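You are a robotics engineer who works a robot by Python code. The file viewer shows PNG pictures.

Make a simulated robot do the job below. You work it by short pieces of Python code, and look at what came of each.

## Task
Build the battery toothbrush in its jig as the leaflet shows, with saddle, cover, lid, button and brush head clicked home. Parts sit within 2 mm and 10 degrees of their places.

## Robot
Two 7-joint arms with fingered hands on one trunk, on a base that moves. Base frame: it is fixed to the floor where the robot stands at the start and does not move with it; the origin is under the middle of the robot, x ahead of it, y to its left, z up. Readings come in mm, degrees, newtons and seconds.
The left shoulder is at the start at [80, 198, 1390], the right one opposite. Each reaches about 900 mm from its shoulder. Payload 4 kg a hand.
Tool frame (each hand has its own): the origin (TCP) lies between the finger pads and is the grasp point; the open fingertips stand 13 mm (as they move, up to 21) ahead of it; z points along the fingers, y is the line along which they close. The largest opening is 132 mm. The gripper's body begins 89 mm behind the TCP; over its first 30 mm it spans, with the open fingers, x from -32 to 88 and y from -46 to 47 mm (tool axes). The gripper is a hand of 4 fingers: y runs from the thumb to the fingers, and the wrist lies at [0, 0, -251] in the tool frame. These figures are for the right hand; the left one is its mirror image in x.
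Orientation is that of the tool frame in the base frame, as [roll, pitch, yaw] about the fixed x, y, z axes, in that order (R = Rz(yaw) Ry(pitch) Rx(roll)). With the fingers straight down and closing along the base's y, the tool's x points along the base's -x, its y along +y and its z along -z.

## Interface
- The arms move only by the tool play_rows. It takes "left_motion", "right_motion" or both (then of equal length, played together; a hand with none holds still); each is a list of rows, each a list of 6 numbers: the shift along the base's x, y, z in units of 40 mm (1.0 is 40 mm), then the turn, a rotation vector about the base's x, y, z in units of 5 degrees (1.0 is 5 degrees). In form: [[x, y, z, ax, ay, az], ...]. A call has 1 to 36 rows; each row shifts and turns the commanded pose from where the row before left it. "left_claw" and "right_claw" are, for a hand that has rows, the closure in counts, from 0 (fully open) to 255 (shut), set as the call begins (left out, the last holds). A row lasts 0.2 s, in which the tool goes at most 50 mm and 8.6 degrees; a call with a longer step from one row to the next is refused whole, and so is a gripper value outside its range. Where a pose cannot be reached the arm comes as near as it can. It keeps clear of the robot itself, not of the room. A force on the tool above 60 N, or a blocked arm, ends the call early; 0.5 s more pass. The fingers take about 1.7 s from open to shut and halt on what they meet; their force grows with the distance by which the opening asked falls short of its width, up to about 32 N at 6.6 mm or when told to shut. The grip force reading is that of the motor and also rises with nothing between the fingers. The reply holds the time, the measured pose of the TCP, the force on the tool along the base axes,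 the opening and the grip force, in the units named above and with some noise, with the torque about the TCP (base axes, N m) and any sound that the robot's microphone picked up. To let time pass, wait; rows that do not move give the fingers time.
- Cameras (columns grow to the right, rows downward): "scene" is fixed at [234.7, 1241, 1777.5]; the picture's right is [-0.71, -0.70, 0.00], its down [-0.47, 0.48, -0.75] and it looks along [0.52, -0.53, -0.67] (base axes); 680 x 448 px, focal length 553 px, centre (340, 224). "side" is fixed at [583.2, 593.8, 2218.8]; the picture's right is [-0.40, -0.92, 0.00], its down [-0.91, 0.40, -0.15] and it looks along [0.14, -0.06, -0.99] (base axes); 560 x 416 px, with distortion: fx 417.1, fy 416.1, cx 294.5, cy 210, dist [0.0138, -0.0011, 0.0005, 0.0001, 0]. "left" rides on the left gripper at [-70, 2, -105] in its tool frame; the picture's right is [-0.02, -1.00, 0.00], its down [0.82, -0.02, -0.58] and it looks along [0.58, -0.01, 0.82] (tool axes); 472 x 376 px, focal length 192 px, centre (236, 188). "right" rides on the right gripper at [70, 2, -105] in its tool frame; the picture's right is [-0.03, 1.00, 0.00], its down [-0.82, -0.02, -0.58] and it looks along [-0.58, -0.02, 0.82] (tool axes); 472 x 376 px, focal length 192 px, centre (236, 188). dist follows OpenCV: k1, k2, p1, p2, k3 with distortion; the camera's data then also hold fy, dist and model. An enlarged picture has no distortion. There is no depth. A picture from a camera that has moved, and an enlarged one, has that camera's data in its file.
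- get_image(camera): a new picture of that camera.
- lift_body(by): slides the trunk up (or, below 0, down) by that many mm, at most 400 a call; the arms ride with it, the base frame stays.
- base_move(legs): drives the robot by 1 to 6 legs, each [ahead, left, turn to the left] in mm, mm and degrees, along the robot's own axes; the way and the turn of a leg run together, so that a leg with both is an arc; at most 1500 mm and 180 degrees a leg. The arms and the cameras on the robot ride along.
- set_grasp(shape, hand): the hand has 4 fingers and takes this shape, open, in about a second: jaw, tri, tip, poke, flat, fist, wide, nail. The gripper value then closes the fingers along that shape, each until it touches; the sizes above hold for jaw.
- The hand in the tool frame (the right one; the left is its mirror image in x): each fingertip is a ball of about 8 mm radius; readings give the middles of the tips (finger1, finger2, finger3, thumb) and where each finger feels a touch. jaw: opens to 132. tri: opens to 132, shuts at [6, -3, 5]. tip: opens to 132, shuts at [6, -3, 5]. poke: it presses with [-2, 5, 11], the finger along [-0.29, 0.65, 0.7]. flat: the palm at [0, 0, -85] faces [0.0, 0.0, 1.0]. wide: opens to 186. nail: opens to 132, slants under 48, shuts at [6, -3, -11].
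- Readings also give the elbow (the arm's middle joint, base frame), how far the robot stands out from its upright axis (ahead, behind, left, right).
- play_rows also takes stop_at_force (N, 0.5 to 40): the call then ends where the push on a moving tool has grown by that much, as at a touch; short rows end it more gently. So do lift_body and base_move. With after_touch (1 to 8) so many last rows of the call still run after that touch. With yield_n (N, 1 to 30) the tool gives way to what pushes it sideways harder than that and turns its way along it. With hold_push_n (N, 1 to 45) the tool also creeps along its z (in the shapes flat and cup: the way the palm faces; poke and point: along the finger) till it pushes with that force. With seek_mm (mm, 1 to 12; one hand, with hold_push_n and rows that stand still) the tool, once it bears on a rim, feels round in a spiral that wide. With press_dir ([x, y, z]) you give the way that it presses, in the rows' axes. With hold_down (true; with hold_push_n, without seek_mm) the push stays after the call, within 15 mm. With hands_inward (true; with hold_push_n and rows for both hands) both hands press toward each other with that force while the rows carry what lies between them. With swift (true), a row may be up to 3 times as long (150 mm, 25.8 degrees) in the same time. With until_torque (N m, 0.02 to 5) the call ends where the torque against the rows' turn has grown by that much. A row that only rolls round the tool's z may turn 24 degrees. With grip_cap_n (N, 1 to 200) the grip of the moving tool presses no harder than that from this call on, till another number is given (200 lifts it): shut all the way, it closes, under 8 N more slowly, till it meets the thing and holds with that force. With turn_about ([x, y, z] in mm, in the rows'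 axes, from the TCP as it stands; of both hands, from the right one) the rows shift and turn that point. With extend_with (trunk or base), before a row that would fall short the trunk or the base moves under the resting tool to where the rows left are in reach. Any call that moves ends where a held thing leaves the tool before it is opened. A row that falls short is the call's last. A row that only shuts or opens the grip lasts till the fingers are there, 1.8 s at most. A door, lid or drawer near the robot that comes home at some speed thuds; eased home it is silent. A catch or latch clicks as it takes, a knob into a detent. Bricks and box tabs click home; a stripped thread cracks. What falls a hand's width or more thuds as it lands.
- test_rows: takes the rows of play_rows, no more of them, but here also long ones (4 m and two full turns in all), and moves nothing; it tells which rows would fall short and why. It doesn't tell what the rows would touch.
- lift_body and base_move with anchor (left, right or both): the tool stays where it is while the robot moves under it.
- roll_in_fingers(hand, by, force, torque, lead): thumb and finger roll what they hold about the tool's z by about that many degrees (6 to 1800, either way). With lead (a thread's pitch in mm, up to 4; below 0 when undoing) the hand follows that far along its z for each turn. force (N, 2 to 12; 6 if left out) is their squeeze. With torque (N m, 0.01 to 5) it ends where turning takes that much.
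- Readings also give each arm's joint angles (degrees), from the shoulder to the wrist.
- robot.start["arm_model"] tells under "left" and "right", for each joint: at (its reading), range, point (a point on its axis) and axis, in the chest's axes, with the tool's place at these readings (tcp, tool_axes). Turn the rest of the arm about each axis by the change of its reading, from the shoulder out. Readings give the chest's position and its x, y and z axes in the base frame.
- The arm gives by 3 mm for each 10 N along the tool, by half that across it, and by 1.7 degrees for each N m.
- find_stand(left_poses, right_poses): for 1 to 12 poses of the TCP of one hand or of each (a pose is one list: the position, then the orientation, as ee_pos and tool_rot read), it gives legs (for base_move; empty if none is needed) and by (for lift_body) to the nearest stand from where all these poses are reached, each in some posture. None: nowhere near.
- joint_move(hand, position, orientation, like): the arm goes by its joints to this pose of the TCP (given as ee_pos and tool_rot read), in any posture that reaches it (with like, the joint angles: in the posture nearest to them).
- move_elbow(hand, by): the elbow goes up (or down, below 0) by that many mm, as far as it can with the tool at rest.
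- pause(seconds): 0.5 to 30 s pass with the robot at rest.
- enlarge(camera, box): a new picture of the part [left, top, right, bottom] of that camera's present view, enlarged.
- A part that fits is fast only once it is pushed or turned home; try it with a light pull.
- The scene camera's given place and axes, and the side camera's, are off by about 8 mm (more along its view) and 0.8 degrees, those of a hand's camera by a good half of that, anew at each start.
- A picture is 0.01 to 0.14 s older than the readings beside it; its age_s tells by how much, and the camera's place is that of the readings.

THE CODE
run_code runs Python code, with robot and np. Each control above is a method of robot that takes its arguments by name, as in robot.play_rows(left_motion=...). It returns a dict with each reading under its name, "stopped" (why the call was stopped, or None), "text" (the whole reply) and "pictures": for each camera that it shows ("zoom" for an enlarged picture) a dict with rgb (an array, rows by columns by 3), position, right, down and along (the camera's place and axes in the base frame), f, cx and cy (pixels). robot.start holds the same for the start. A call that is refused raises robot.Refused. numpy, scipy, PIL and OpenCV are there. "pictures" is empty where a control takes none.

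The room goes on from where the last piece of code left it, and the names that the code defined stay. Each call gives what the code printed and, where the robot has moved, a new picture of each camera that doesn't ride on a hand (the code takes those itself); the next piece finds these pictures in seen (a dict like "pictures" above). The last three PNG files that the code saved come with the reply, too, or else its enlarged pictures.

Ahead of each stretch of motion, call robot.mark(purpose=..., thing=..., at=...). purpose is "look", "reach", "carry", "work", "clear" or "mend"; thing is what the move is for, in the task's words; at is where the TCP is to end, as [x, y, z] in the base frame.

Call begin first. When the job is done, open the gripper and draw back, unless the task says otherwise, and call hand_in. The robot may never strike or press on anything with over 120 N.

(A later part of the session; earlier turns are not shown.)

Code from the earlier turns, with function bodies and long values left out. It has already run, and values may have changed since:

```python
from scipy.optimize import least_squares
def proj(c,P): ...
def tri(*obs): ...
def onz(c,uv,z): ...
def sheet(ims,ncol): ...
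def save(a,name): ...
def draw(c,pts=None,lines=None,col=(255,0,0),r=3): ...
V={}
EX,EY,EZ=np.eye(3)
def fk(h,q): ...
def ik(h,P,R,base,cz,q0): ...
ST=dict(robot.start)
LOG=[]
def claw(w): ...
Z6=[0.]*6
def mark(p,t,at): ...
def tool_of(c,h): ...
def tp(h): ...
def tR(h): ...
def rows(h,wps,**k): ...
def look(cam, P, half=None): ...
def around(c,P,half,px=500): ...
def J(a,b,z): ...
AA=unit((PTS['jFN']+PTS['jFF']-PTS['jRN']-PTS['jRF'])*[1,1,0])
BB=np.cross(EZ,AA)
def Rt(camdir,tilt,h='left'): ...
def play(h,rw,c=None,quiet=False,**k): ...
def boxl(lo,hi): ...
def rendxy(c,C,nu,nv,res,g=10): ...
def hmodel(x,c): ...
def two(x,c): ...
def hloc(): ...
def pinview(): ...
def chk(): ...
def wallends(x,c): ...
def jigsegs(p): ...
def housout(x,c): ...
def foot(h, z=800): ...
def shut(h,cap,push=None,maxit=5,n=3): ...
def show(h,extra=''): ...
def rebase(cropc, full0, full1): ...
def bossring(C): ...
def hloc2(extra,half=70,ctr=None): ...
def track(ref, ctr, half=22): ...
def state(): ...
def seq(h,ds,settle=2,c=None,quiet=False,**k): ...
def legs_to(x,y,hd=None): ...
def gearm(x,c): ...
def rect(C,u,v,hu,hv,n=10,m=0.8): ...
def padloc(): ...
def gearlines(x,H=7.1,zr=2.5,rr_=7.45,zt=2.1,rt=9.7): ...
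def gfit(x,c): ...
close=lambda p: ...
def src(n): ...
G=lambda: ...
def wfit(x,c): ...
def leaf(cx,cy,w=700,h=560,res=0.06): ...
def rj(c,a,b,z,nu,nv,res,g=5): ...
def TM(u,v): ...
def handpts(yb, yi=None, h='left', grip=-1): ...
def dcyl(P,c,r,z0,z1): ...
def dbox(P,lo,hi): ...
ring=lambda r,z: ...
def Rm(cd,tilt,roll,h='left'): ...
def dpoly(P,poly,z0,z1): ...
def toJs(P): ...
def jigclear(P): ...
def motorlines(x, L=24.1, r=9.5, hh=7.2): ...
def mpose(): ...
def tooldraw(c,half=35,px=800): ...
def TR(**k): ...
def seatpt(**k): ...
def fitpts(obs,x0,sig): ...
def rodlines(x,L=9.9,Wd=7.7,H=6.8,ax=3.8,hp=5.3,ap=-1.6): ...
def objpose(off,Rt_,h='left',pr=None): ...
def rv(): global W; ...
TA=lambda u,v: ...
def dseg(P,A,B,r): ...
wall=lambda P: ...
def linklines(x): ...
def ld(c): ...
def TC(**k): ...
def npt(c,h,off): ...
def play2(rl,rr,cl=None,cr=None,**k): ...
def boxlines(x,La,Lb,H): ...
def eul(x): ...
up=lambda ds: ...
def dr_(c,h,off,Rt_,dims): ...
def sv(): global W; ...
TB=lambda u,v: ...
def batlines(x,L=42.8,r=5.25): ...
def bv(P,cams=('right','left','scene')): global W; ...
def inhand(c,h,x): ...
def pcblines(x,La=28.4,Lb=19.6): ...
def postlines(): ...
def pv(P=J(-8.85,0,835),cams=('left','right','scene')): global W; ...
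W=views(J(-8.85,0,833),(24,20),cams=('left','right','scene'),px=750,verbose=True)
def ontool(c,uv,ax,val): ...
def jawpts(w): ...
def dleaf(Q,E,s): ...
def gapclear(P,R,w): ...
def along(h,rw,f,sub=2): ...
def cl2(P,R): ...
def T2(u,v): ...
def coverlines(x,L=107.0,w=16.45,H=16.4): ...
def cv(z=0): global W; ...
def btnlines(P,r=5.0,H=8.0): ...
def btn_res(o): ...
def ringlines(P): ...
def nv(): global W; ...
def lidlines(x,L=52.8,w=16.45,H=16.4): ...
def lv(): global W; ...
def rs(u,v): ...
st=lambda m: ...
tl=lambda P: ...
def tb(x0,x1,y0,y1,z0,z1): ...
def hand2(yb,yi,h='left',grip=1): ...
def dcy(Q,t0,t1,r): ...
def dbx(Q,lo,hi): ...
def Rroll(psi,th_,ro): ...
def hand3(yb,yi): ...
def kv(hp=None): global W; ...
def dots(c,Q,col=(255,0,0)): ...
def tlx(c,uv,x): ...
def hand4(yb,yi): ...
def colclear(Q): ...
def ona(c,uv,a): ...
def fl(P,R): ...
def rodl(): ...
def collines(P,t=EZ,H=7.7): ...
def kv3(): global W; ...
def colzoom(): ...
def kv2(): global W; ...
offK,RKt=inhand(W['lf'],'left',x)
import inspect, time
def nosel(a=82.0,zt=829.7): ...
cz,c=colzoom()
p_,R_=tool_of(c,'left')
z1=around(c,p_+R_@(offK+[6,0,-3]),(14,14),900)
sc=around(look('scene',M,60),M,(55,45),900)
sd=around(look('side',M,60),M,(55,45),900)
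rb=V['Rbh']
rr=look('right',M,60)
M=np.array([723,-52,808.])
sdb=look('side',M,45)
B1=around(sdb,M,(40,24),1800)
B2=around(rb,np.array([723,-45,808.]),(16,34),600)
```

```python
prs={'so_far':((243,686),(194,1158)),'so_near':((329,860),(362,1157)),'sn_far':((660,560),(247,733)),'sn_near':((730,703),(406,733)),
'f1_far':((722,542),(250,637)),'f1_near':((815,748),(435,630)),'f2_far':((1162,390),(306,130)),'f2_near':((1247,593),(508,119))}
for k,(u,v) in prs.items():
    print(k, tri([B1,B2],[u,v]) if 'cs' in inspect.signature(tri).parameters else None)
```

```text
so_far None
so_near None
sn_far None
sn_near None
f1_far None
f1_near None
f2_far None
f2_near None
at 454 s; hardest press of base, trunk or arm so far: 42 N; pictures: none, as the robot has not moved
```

```python
TT={}
for k,(u,v) in prs.items():
    TT[k],e=tri((B1,u),(B2,v)); print(k,TT[k],e)
for z in (808,810,812):
    print(z,[onz(B1,prs[k][0],z)[:2] for k in ('so_far','so_near','sn_far','sn_near')])
print('bristle',onz(B1,(1575,280),818),'sock bottom near',onz(B1,(290,940),801), 'fork foot', onz(B1,(735,825),800),onz(B1,(1165,680),800))
```

```text
so_far [728.49 -20.81 811.97] [0.07, 0.07]
so_near [719.61 -19.99 813.68] [0.19, 0.19]
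sn_far [726.19 -41.09 810.34] [0.08, 0.08]
sn_near [718.67 -40.09 812.64] [0.37, 0.37]
f1_far [725.86 -45.18 807.99] [0.29, 0.29]
f1_near [715.95 -44.45 808.09] [0.07, 0.07]
f2_far [724.15 -66.1  808.19] [0.13, 0.13]
f2_near [714.33 -65.32 808.16] [0.16, 0.16]
808 [array([728.95, -22.5 ]), array([720.31, -22.36]), array([726.49, -42.09]), array([719.39, -41.94])]
810 [array([728.75, -21.63]), array([720.12, -21.49]), array([726.29, -41.19]), array([719.2 , -41.03])]
812 [array([728.55, -20.75]), array([719.93, -20.61]), array([726.09, -40.29]), array([719.02, -40.13])]
bristle [720.27 -80.44 818.  ] sock bottom near [718.41 -22.15 801.  ] fork foot [715.06 -43.17 800.  ] [713.11 -63.81 800.  ]
at 454 s; hardest press of base, trunk or arm so far: 42 N; pictures: none, as the robot has not moved
```

```python
PB=np.array([17.9,0,-11.0])
RB=Rt(266.0,-22)
G=np.array([723.0,-31,809.6])
p0=tp('left'); R0=tR('left')
wps=[(p0+3*AA+22*EZ,R0),(G+[0,4,45]-RB@PB,RB),(G+[0,0,24]-RB@PB,RB)]
rw=rows('left',wps,step=30,rstep=6,blend=15)
print(len(rw)); print(robot.test_rows(left_motion=rw)['text'])
RI=Rt(265.16,-22)
rw2=rows('left',wps+[(G-RB@PB,RB),(G+[0,0,30]-RB@PB,RB),(J(125,0.7,825)-RI@PB,RI),(J(100,0.7,821)-RI@PB,RI)],step=40,rstep=7.5,blend=5)
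print(len(rw2)); print(robot.test_rows(left_motion=rw2)['text'])
print('near pair',G-RB@PB+RB@np.array([-17.9,0,-11]), 'cam',G-RB@PB+RB@np.array([-70,2,-105]))
```

```text
8
every row is in reach
left fingertips at the last pose, as now bent (base frame): [[725.0, -64.0, 847.0], [733.0, -32.0, 833.0], [711.0, -30.0, 832.0], [713.0, -63.0, 847.0]]
11
every row is in reach
left fingertips at the last pose, as now bent (base frame): [[789.0, 45.0, 834.0], [798.0, 78.0, 820.0], [776.0, 79.0, 819.0], [777.0, 46.0, 834.0]]
near pair [720.68 -64.11 823.01] cam [721.77 -77.31 929.68]
at 454 s; hardest press of base, trunk or arm so far: 42 N; pictures: scene, side
```

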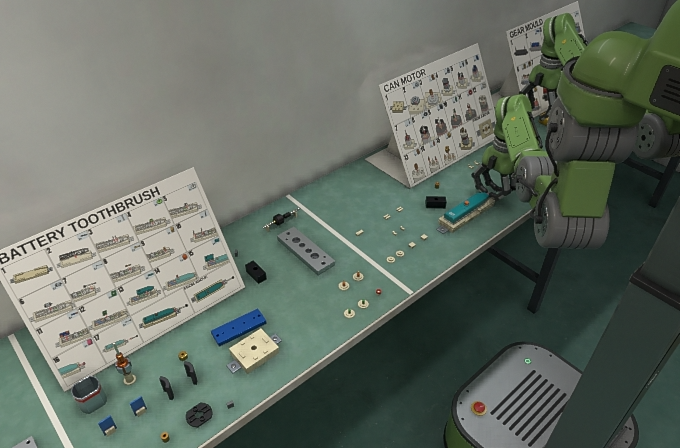

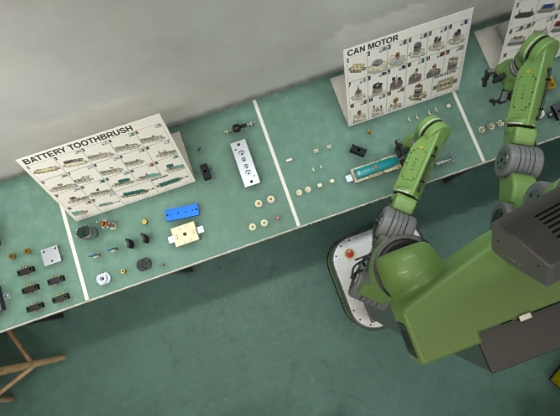

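```python
am=robot.start['arm_model']['left']; print(am)
sc=look('scene',np.array([520,220,1120.]),330); sd=look('side',np.array([520,220,1120.]),330)
save(sheet([sc,sd],2)[:,:1880],'a.png'); print(sc['rgb'].shape,sd['rgb'].shape)
```

```text
{'at': [34.64, -40.06, 86.88, 65.97, 60.11, -147.93, 115.44], 'range': [[-107.0, 107.0], [-66.0, 124.0], [-26.0, 95.0], [2.0, 147.0], [-164.0, 164.0], [-164.0, 164.0], [-172.0, 172.0]], 'point': [[76.4, 196.0, 100.6], [76.6, 196.1, 0.5], [-12.0, 134.8, -128.3], [109.3, 218.5, -216.6], [194.8, 277.6, -211.7], [352.0, 386.2, -130.8], [352.3, 386.4, -200.8]], 'axis': [[-0.0024, -0.001, 1.0], [0.5684, -0.8228, 0.0005], [0.5684, -0.8228, 0.0005], [0.5684, -0.8228, 0.0005], [-0.7576, -0.5236, -0.3897], [-0.3746, -0.783, 0.4967], [-0.0043, -0.0025, 1.0]], 'slides': [False, False, False, False, False, False, False], 'tcp': [353.1, 386.9, -382.2], 'tool_axes': [[-1.0, 0.0006, -0.0043], [0.0006, 1.0, 0.0025], [0.0043, 0.0025, -1.0]]}
(1963, 1506, 3) (1500, 1496, 3)
at 454 s; hardest press of base, trunk or arm so far: 42 N; pictures: a.png
```

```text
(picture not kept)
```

```python
import re
last=None
for i,l in enumerate(LOG):
    m=re.search(r'hardest press[^:]*: (\d+)',l.get('text',''))
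    if m and m.group(1)!=last:
        last=m.group(1); print(i,l.get('time'),last,l.get('left_joint angles'),l.get('left_ee_pos'),l.get('robot x, y, heading'),l.get('chest position'))
q0=np.array(ST['left_joint angles']); bs=ST['robot x, y, heading']
for nm,P,R in (('grasp',G-RB@PB,RB),('ins',J(100,0.7,821)-RI@PB,RI)):
    q,e,z=ik('left',P,R,bs,1283,q0); print(nm,q.round(0),e,fk('left',q)[2][2:4].round(0))
print('now',fk('left',q0)[2][2:4].round(0))
js=np.array([l['left_joint angles'] for l in LOG if 'left_joint angles' in l]); print(js.min(0),js.max(0))
```

```text
63 114.4 42 [17.6, -43.4, 55.9, 93.6, 50.0, -134.5, -129.8] [752.5, 344.8, 806.1] [403.1, 96.6, -4.5] [402.3, 96.4, 1287.5]
grasp [-52. -19.  75.  36.  40. -90.  77.] 0.0014707803840863856 [[  44.  239. -158.]
 [ 142.  113. -221.]]
ins [-34. -30.  81.  44.  49. -99.  64.] 0.0022165776271657147 [[   7.  244. -145.]
 [ 134.  157. -222.]]
now [[  44.  228. -161.]
 [ 165.  111. -196.]]
[ -55.2  -43.4   13.4    5.7  -46.2 -165.1 -173.6] [ 50.   43.5  96.3 104.7  84.1 -38.5 102.4]
at 454 s; hardest press of base, trunk or arm so far: 42 N; pictures: none, as the robot has not moved
```

```python
mark('clear','collar',tp('left')+3*AA+22*EZ)
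seq('left',[0.3*AA,0*AA],settle=1,c=claw(17))
print(ST['left_fingertips'])
p0=tp('left'); R0=tR('left')
Pp=G+[0,0,24]-RB@PB
mark('reach','brush head',G-RB@PB)
wps=[(p0+5*AA+30*EZ,R0),(G+[0,4,45]-RB@PB,RB),(Pp,RB)]
rw=rows('left',wps,step=28,rstep=6,blend=15)
print(np.round(np.cumsum(np.array(rw)[:,:3]*40,0),1))
play('left',rw+[Z6]*2)
print(ST['left_fingertips'],ST['left_joint angles'])
cb=look('left',G,50); V['Lbh']=cb
M=J(90,0,820)
save(sheet([around(cb,G+[0,-10,0],(36,40),800),around(look('side',M,30),M,(24,26),800)],2),'a.png')
```

```text
l t 455.7 P [788.32  72.41 816.19] rpy [-179.81   -3.13   85.23] F [0.3, 0.2, 1.0] T [0.01, 0.01, -0.04] w 16.3 g 0.0 stop: None 
   > left_mean force: [0.0, 0.12, -0.21]
[[-18.3, 16.8, -10.7], [18.4, 16.8, -11.5], [18.3, -17.0, -10.7], [-18.5, -16.3, -11.0]]
[[  -0.1   -1.3    7.6]
 [  -2.7   -8.1   24.5]
 [ -12.5  -25.9   30.9]
 [ -25.   -47.7   31.8]
 [ -37.6  -69.5   32.8]
 [ -50.2  -91.3   33.7]
 [ -61.8 -111.8   32.6]
 [ -66.7 -122.5   21.3]
 [ -66.8 -124.1   13.9]]
l t 458.1 P [721.14 -51.79 830.19] rpy [-179.85   21.98   86.24] F [-0.5, -0.3, -0.2] T [0.01, 0.01, 0.01] w 16.3 g 0.0 stop: None 
   > left_mean force: [-0.28, -0.17, -0.21]
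[[-18.3, 16.8, -10.7], [18.4, 16.8, -11.5], [18.3, -17.0, -10.7], [-18.5, -16.3, -11.0]] [-52.1, -21.7, 79.2, 39.0, 41.9, -94.6, 80.5]
at 458 s; hardest press of base, trunk or arm so far: 42 N; pictures: scene, side, a.png
```

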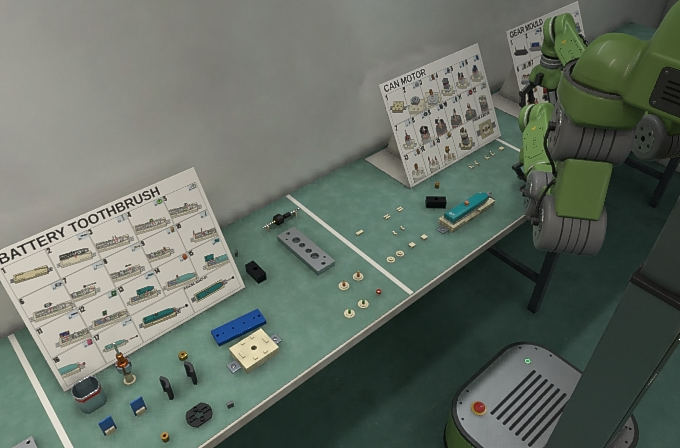

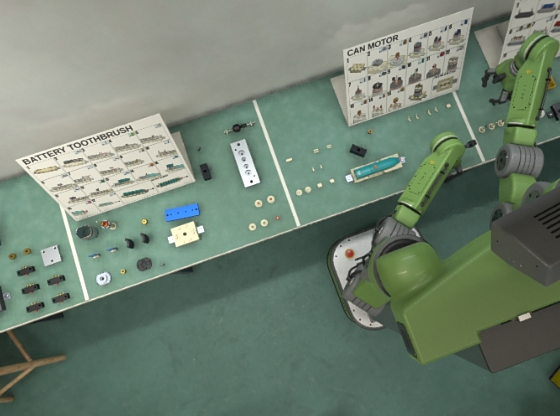

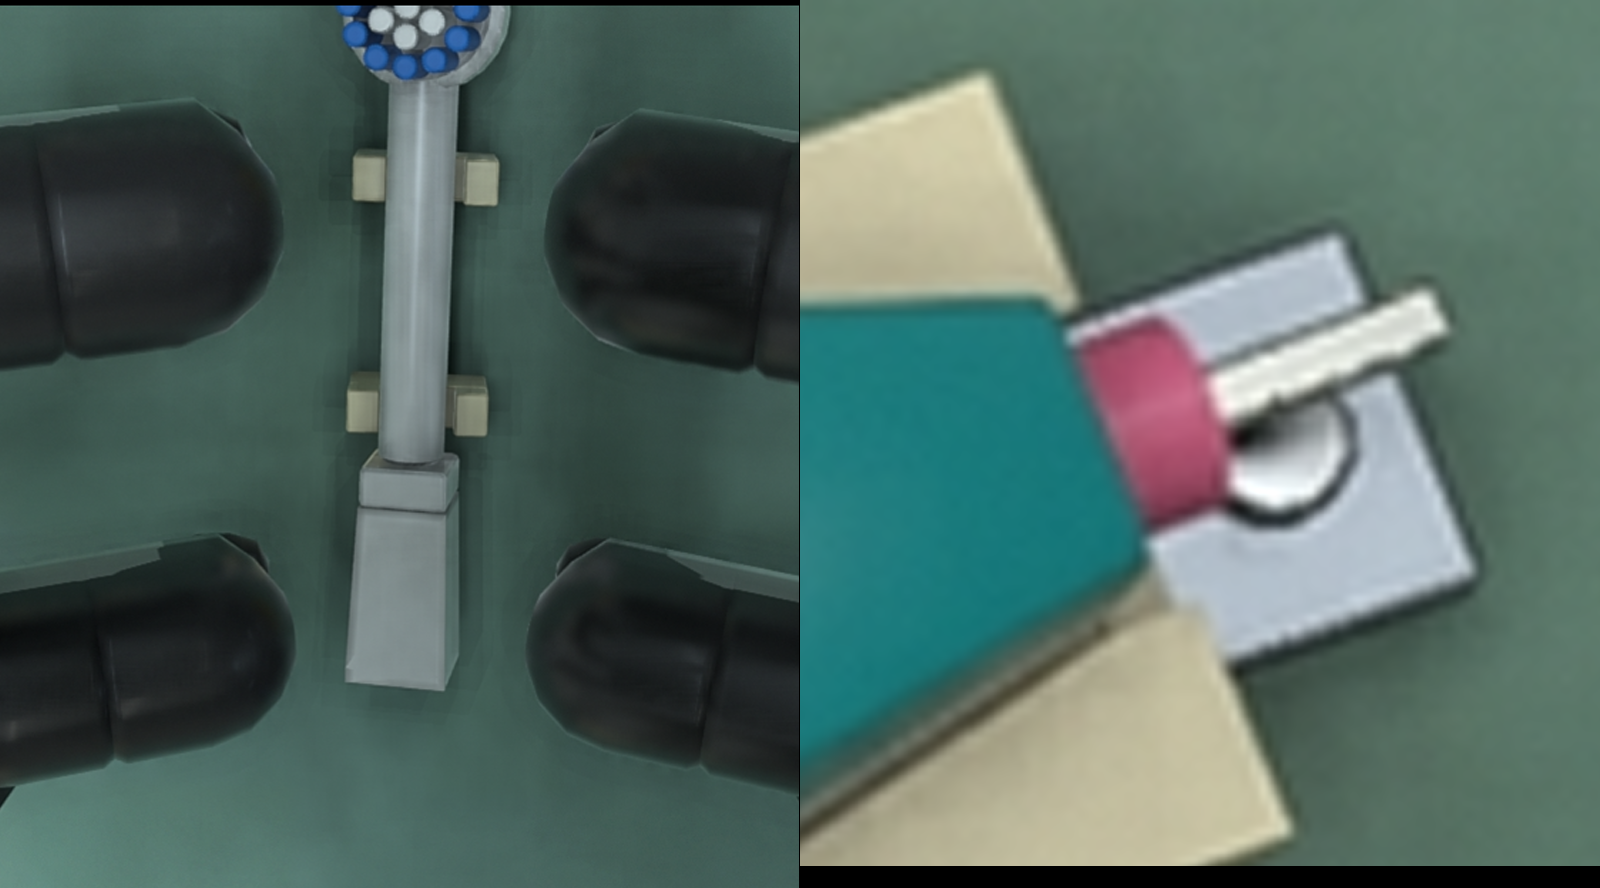

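```python
c1=look('left',np.array([723,-32,810.]),20); c2=look('left',np.array([720,-76,812.]),20)
L1=around(c1,np.array([723,-34,810.]),(11,17),800); L2=around(c2,np.array([720,-76,812.]),(11,17),800)
V['Lbh1']=c1; V['Lbh2']=c2
save(sheet([L1,L2],2),'a.png')
print(tool_of(c1,'left')[0],tp('left'),c1['position'])
```

```text
[720.88 -51.42 829.38] [721.14 -51.79 830.19] [718.85 -76.63 952.93]
at 458 s; hardest press of base, trunk or arm so far: 42 N; pictures: a.png
```

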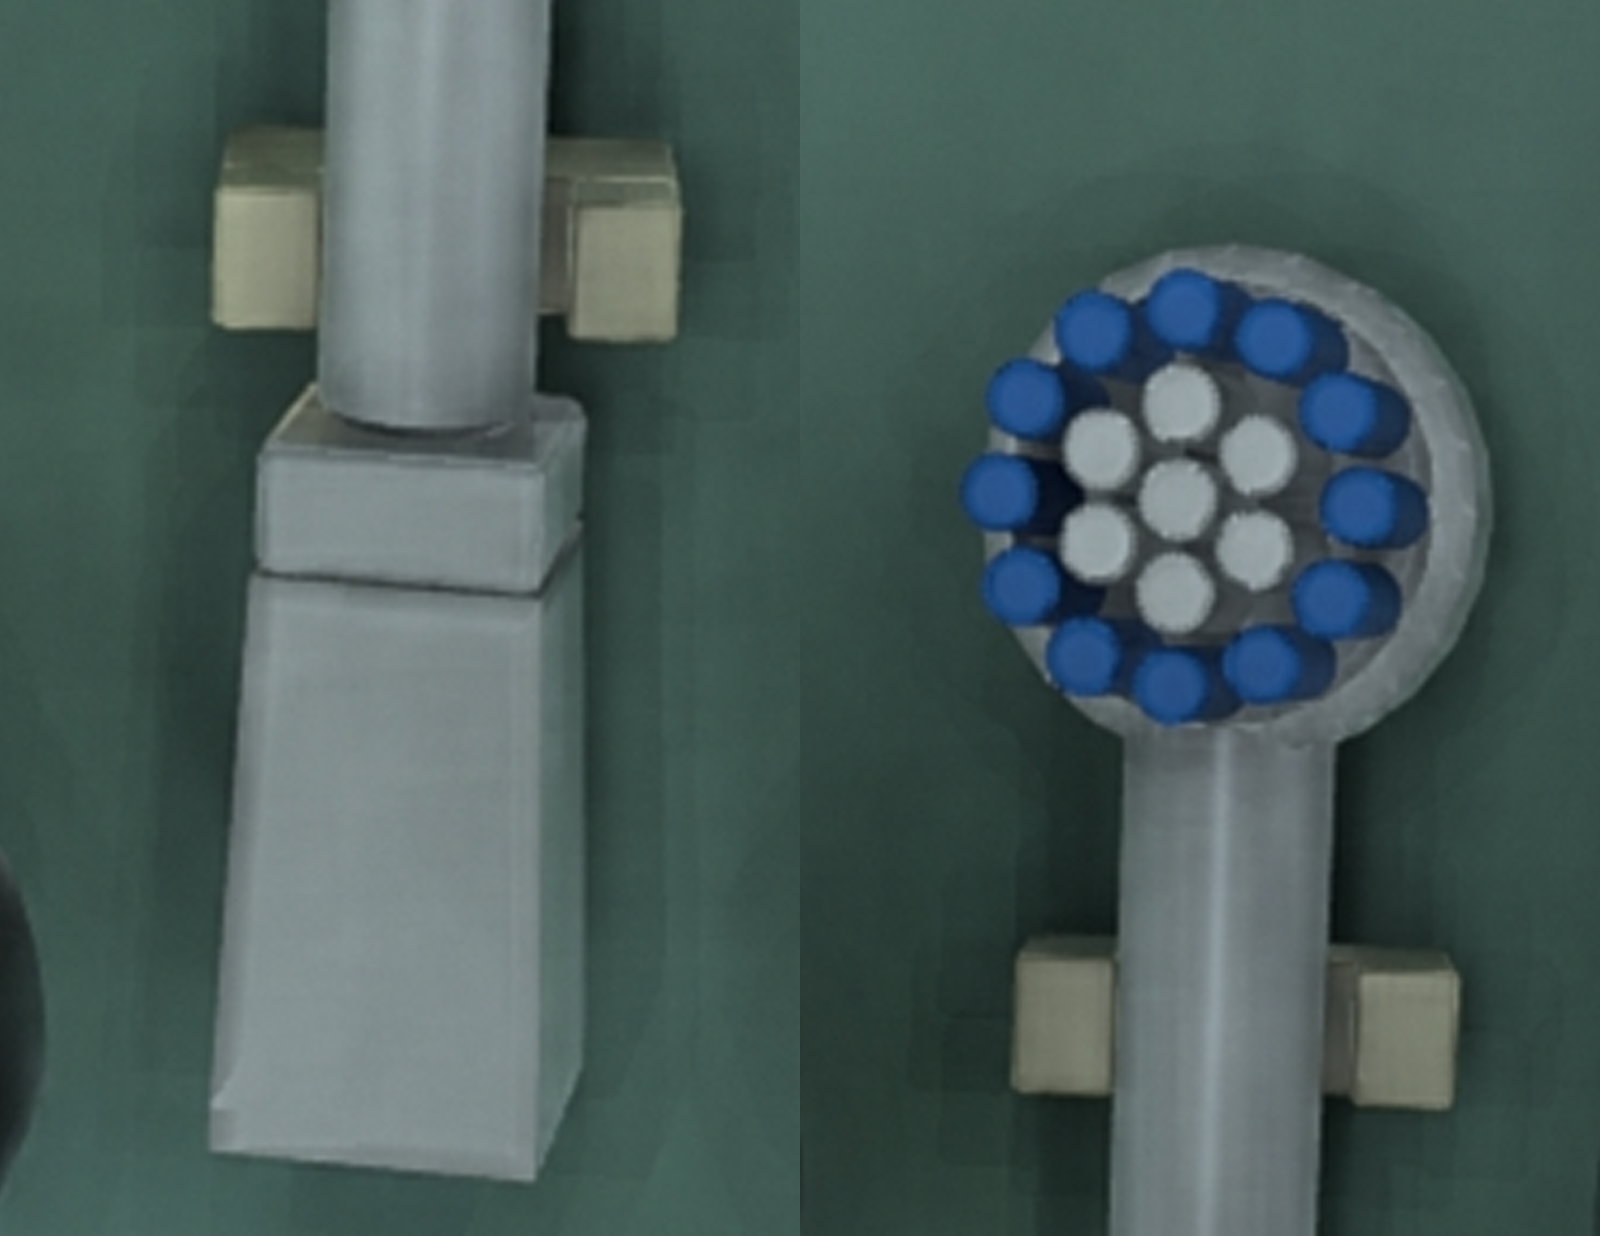

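```python
def bpts(d):
    w0,l1,w1,l2,lh,hb,rb_,h0=d
    return {'mtf':(0,w0,h0),'mtn':(0,-w0,h0),'mbn':(0,-w0,-h0),'mbf':(0,w0,-h0),'ttf':(l1,w1,w1),'ttn':(l1,-w1,w1),'btf':(l2,w1,w1),'btn':(l2,-w1,w1),'bbn':(l2,-w1,-w1),'bbf':(l2,w1,-w1),
    'c':(lh,0,hb),'bF':(lh+rb_,0,hb),'bB':(lh-rb_,0,hb),'bL':(lh,rb_,hb),'bR':(lh,-rb_,hb)}
OB=[(L1,0,{'mtf':(208,1150),'mtn':(537,1181),'mbn':(583,1070),'ttf':(250,572),'ttn':(543,595),'btf':(257,452),'btn':(547,461),'bbn':(587,402)}),
(L2,0,{'c':(377,498),'bF':(383,309),'bB':(369,688),'bL':(198,492),'bR':(558,507)}),
(B1,1,{'mtf':(243,686),'mtn':(329,860),'mbn':(290,940),'mbf':(196,770),'ttf':(587,587),'ttn':(657,733),'btf':(660,560),'btn':(730,703),'c':(1575,280)}),
(B2,2,{'mtf':(194,1158),'mtn':(362,1157),'ttf':(240,818),'ttn':(396,817),'btf':(247,733),'btn':(406,733)})]
FK=[(L1,0,{'f1f':(268,257),'f1n':(625,272)}),(L2,0,{'f2f':(264,1024),'f2n':(604,1038)}),(B1,1,{'f1f':(722,542),'f1n':(815,748),'f2f':(1162,390),'f2n':(1247,593)}),(B2,2,{'f1n':(435,630),'f2n':(508,119)})]
def res(x):
    R=eul(x[:6]); Pd=bpts(x[6:14]); off={0:x[14:17],1:np.zeros(3),2:x[17:20]}; out=[]
    F={'f1f':np.r_[x[20:22],x[28]],'f1n':np.r_[x[22:24],x[28]],'f2f':np.r_[x[24:26],x[28]],'f2n':np.r_[x[26:28],x[28]]}
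    for cc,k,ob in OB+FK:
        for n,u in ob.items():
            P=(F[n] if n in F else x[:3]+R@np.array(Pd[n]))+off[k]
            out.append((proj(cc,P)-u)*np.linalg.norm(P-cc['position'])/cc['f']/(0.2 if k==1 else 0.1))
    return np.r_[np.concatenate(out),x[14:20]/0.8,(x[13]-x[6])/0.3]
x0=np.r_[724,-20.6,808,266,0,-11, 4.3,17,3.7,20,60,10,5,4.3, 0,0,0,0,0,0, 725.9,-45,716,-44.5,724,-66,714.3,-65.3,808]
f=least_squares(res,x0); xb=f.x; print(np.round(xb,2)); print(np.round(f.fun,1))
print(np.round(np.sqrt(np.diag(np.linalg.inv(f.jac.T@f.jac))),2))
```

```text
[723.35 -19.87 809.62 265.11  -0.99  -9.44   4.55  16.33   3.94  20.02  59.63  10.82   4.77   4.4    0.4    0.58  -0.45   0.46  -0.84   0.67 725.8  -44.59
 716.   -43.77 724.06 -65.4  714.32 -64.51 809.33]
[ 0.8 -0.3 -0.2 -0.3 -0.   0.1  0.9  1.  -0.4  1.   0.1 -2.4  0.1  1.2  0.8 -0.6 -0.5  0.3 -0.3 -0.1 -0.1 -0.4 -0.7  0.  -0.4 -0.3  0.5 -0.8  1.2 -0.  -3.4
  0.2 -2.  -1.3 -0.2 -1.2  1.6  0.6  0.6 -1.   2.5  1.5 -0.7  1.  -1.4 -0.3 -1.4 -0.9  0.8  0.7 -0.5 -1.5  2.4  3.   0.4 -0.3 -0.4  0.6  0.4  0.  -0.2 -0.2
  0.2  0.4  1.3  0.3 -0.6 -0.4 -0.2  0.5 -0.6  0.3 -0.1 -0.2 -0.2 -0.5  0.5  0.7 -0.6  0.6 -1.1  0.8 -0.5]
[0.09 0.28 0.68 0.11 0.42 0.45 0.04 0.07 0.03 0.08 0.22 0.54 0.06 0.11 0.08 0.42 0.57 0.23 0.35 0.58 0.13 0.33 0.1  0.33 0.12 0.38 0.09 0.38 0.74]
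at 458 s; hardest press of base, trunk or arm so far: 42 N; pictures: none, as the robot has not moved
```

```python
BD=xb[6:14].copy(); BD[7]=BD[0]=4.5
xw=xb[:6].copy(); xw[:3]+=xb[14:17]
pt,Rr=tool_of(c1,'left')
Gc=xw[:3]+eul(xw)@np.array([10.8,-0.2,0]); Gc[2]=810.1
cv=around(cb,G+[0,-10,0],(36,40),800)
pb=pt+Rr@PB
print('ball mid px',proj(cv,pb),Gc,pb)
RB=Rt(265.1,-22)
dP=(Gc-RB@PB)-pt
rw=rows('left',[(tp('left')+dP*[1,1,0.55],RB),(tp('left')+dP,RB)],step=6,blend=4)
print(len(rw))
play('left',rw+[Z6],stop_at_force=3)
def bl(x,d=None):
    R=eul(x); Pd=bpts(BD if d is None else d); Wd={k:x[:3]+R@np.array(v) for k,v in Pd.items()}
    L=[[Wd[k] for k in s.split()] for s in('mtf mtn mbn mbf mtf','mtf ttf btf btn ttn mtn','ttf ttn','btf bbf bbn btn','bF bL bB bR bF')]
    return L
def bview():
    global W
    c=look('left',tp('left')+tR('left')@(PB+[-14,0,8]),45); p_,R_=tool_of(c,'left')
    W={'c':c,'v':around(c,p_+R_@(PB+[-20,0,8]),(22,42),700)}
    return W['v']
save(bview()['rgb'],'a.png')
```

```text
ball mid px [410.67 644.26] [722.64 -30.04 810.1 ] [722.26 -30.75 832.88]
6
l t 459.6 P [720.62 -50.55 807.1 ] rpy [179.93  22.09  85.11] F [-0.2, 0.2, -0.3] T [-0.02, 0.0, 0.02] w 16.3 g 0.2 stop: None
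at 460 s; hardest press of base, trunk or arm so far: 42 N; pictures: scene, side, a.png
```

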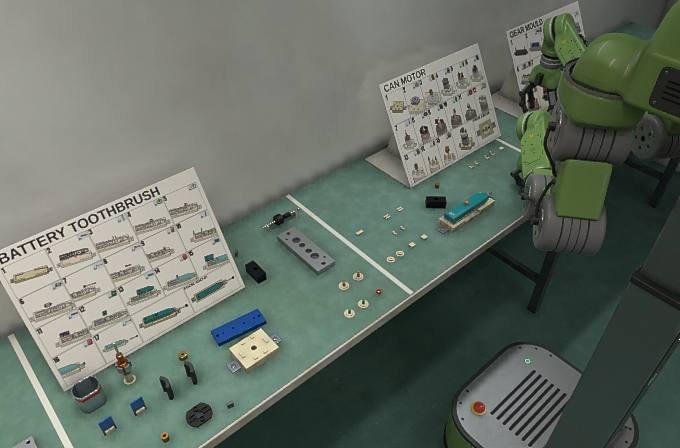

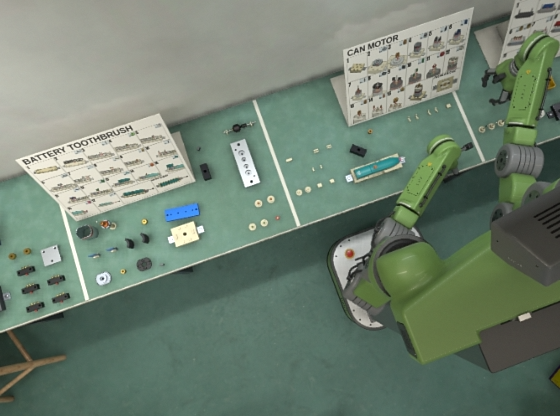

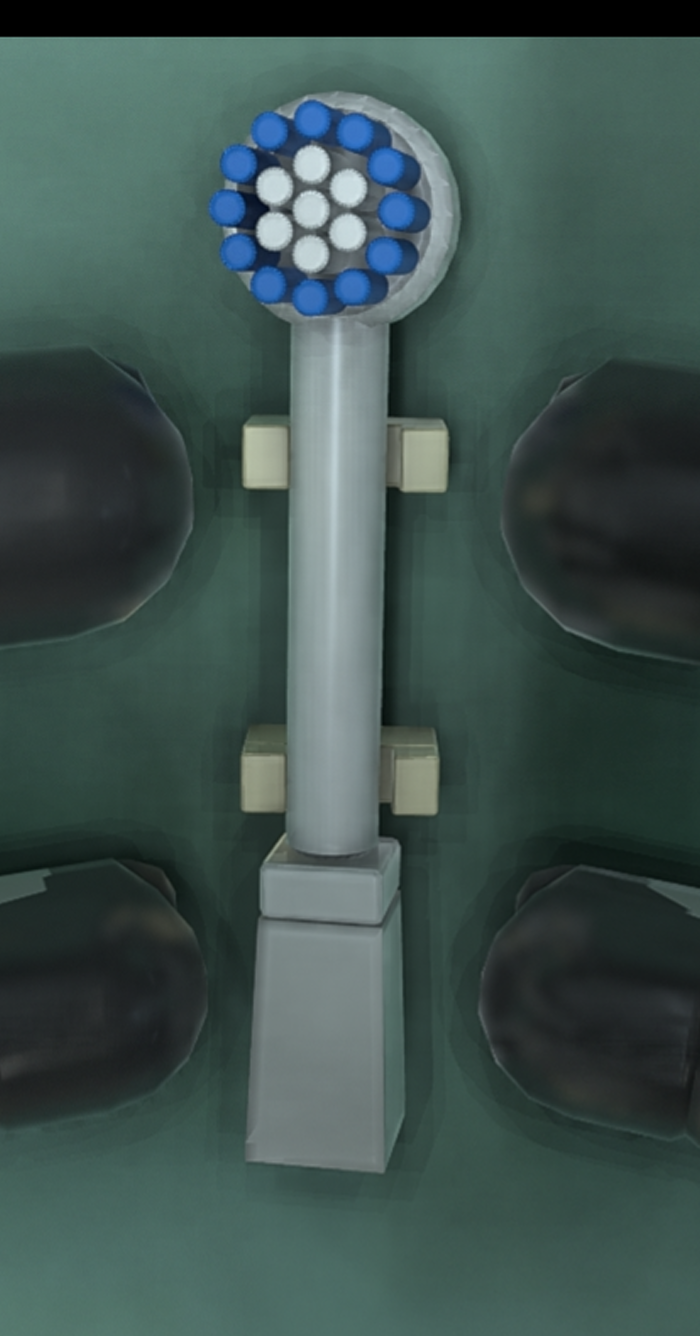

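```python
def bfit(obs,x0,sig=(3,3,3,5,3,10)):
    Pd=bpts(BD); o=[(c,np.array(u,float),Pd[k]) for c,ob in obs for k,u in ob.items()]
    return fitpts(o,x0,sig)
v=W['v']
xq,e=bfit([(v,{'mtf':(246,1161),'mtn':(386,1172),'mbn':(405,1119),'ttf':(259,918),'ttn':(385,924),'btf':(261,868),'btn':(384,872),'bbn':(401,842),'c':(310,209),'bF':(312,118),'bB':(309,298),'bL':(226,207),'bR':(396,211)})],xb[:6],(3,3,3,5,0.7,10))
print(xq,e.T)
pt,Rr=tool_of(W['c'],'left'); pb=pt+Rr@PB
print('ball mid in brush frame',eul(xq).T@(pb-xq[:3]),pb,proj(v,pb))
```

```text
[724.24 -18.25 810.75 265.21  -1.31  -8.87] [[ 0.13 -0.07 -0.06  0.07 -0.12 -0.03  0.02  0.04  0.02 -0.02  0.02 -0.01  0.  ]
 [ 0.09  0.11 -0.04  0.1   0.22 -0.29 -0.06 -0.21  0.01  0.05 -0.02  0.05 -0.03]]
ball mid in brush frame [10.7  -0.94  0.54] [722.51 -28.86 811.19] [343.49 991.33]
at 460 s; hardest press of base, trunk or arm so far: 42 N; pictures: none, as the robot has not moved
```

```python
seq('left',[0.55*BB],settle=5,c=255,grip_cap_n=7)
play('left',[Z6]*2,c=255,grip_cap_n=14)
print(ST['left_fingertips'])
save(bview()['rgb'],'a.png')
```

```text
l t 461.6 P [721.46 -50.73 806.96] rpy [-179.96   22.04   85.13] F [0.0, 0.1, 0.2] T [0.01, 0.01, 0.02] w 1.1 g 7.0 stop: None 
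   > left_mean force: [0.08, -0.25, -0.13]
   > left_touch: [-, [19.1, 4.1, -10.5], [19.0, -3.5, -10.9], -]
l t 462.3 P [721.62 -50.81 806.89] rpy [-179.96   22.03   85.13] F [0.2, 0.7, 0.6] T [-0.02, 0.0, 0.01] w 0.6 g 13.9 stop: None 
   > left_mean force: [-0.16, 0.12, -0.2]
   > left_touch: [-, [18.2, 4.6, -11.0], [19.7, -4.0, -10.6], -]
[[-18.4, 5.0, -11.6], [17.9, 8.5, -10.9], [18.5, -9.8, -10.1], [-18.3, -5.5, -11.3]]
at 462 s; hardest press of base, trunk or arm so far: 42 N; pictures: scene, side, a.png
```

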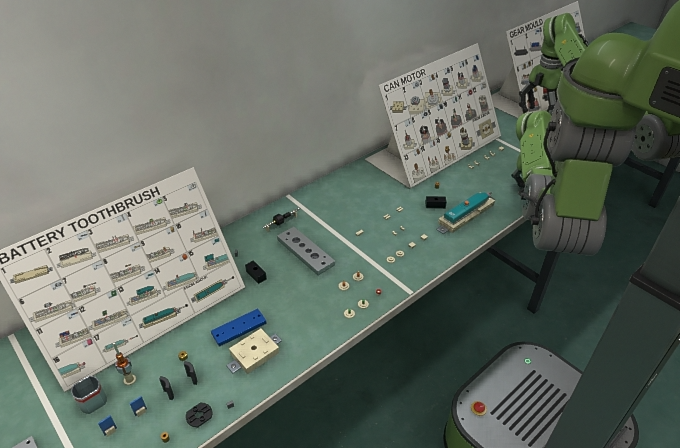

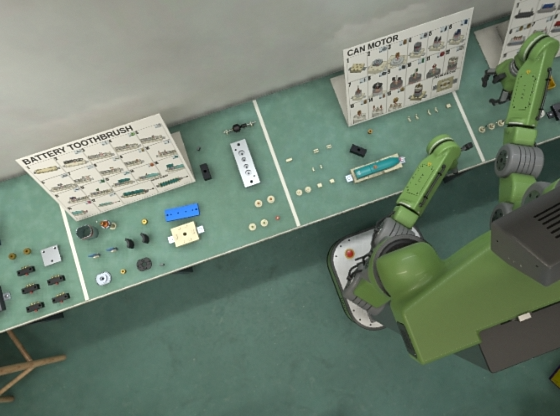

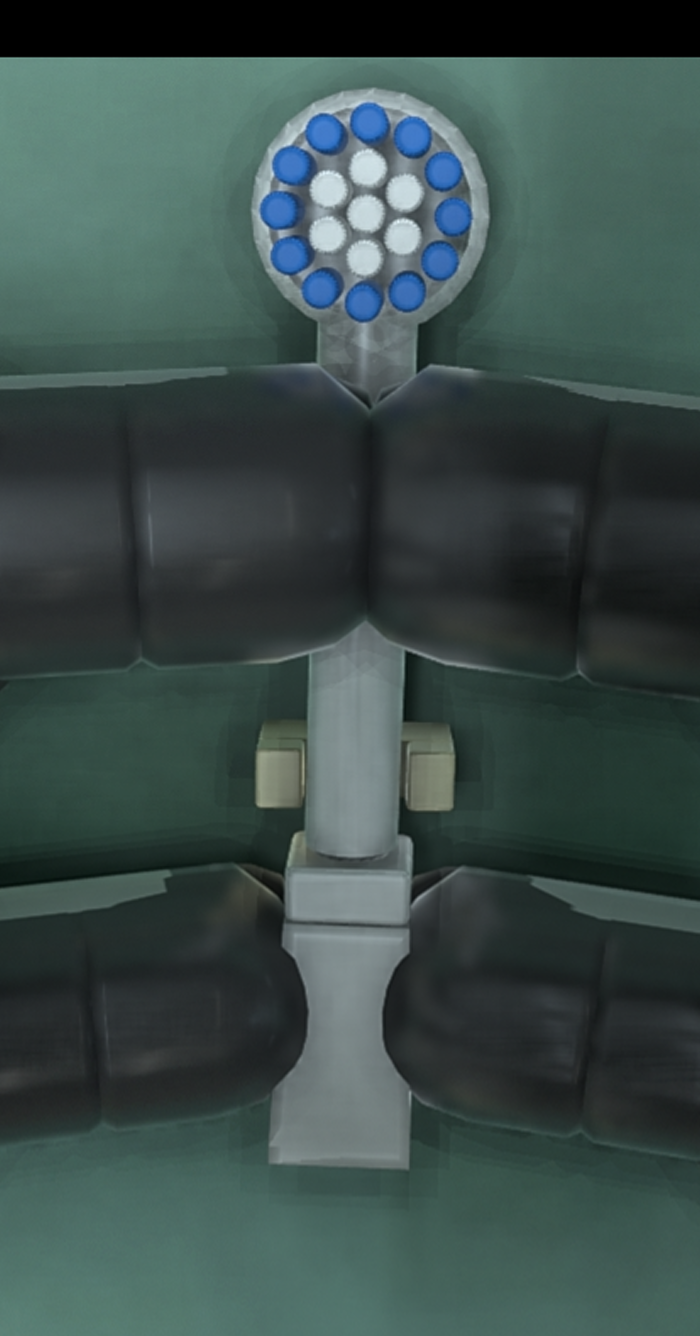

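```python
v=W['v']; cG=W['c']
xg,e=bfit([(v,{'mtf':(269,1163),'mtn':(409,1169),'ttf':(284,924),'ttn':(410,928),'btf':(286,869),'btn':(411,873),'c':(366,213),'bF':(369,122),'bB':(363,301),'bL':(279,209),'bR':(453,216)})],xq,(3,3,3,5,0.7,10))
print(xg,e.T); offB,RtB=inhand(cG,'left',xg); print(offB)
mark('carry','brush head',J(91+10.8,0.7,819.8)-Rt(265.16,-22)@PB)
seq('left',[3*EZ,5*EZ,6*EZ],settle=1)
save(sheet([v,bview()],2),'a.png')
```

```text
[724.84 -19.79 809.69 264.42  -0.51  -1.61] [[ 0.04 -0.04  0.03 -0.05 -0.01  0.03 -0.   -0.01  0.01  0.   -0.  ]
 [ 0.15  0.11 -0.08 -0.03 -0.15 -0.1  -0.01  0.01  0.05  0.04  0.  ]]
[ 28.13   0.01 -14.45]
l t 463.4 P [721.41 -50.83 820.64] rpy [180.    22.07  85.12] F [0.4, -0.4, 0.0] T [-0.03, 0.01, 0.03] w 0.3 g 14.2 stop: None 
   > left_touch: [-, [17.3, 4.0, -11.3], [19.0, -4.0, -11.6], -]
at 463 s; hardest press of base, trunk or arm so far: 42 N; pictures: scene, side, a.png
```

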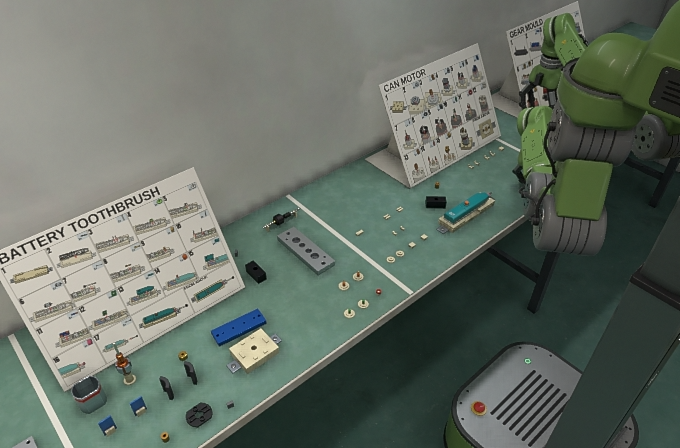

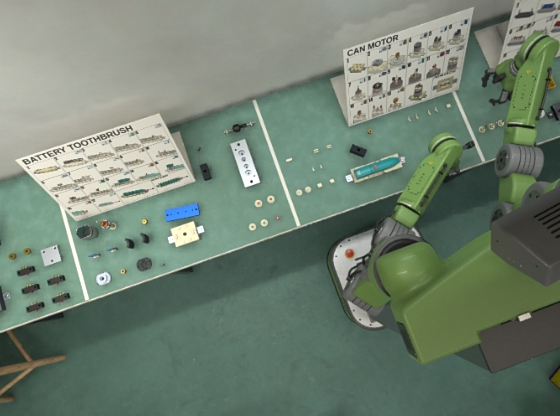

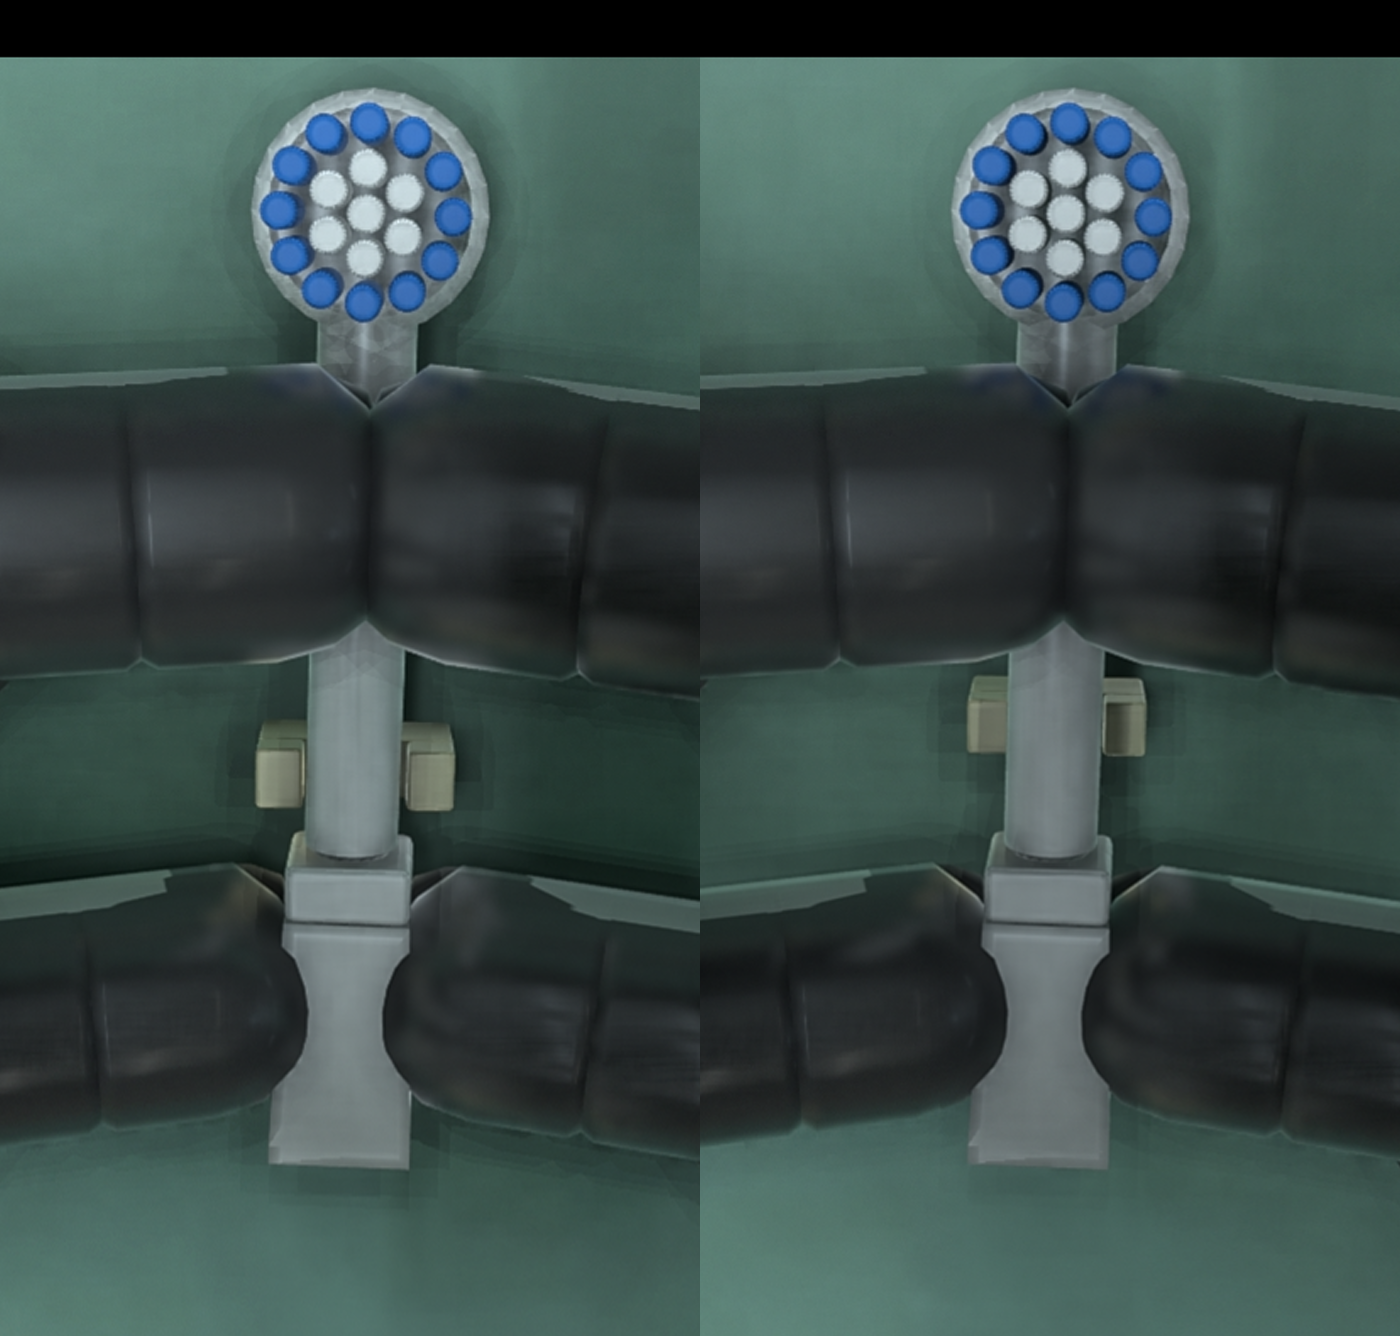

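```python
M=J(96,0.7,820)
S0=around(look('scene',M,30),M,(18,14),900); D0=around(look('side',M,30),M,(18,14),900)
Lr=rodl()+collines(J(81.5,0.7,819.2),AA,8)
save(sheet([S0,D0,draw(S0,None,Lr),draw(D0,None,Lr)],2),'a.png')
```

```text
at 463 s; hardest press of base, trunk or arm so far: 42 N; pictures: a.png
```

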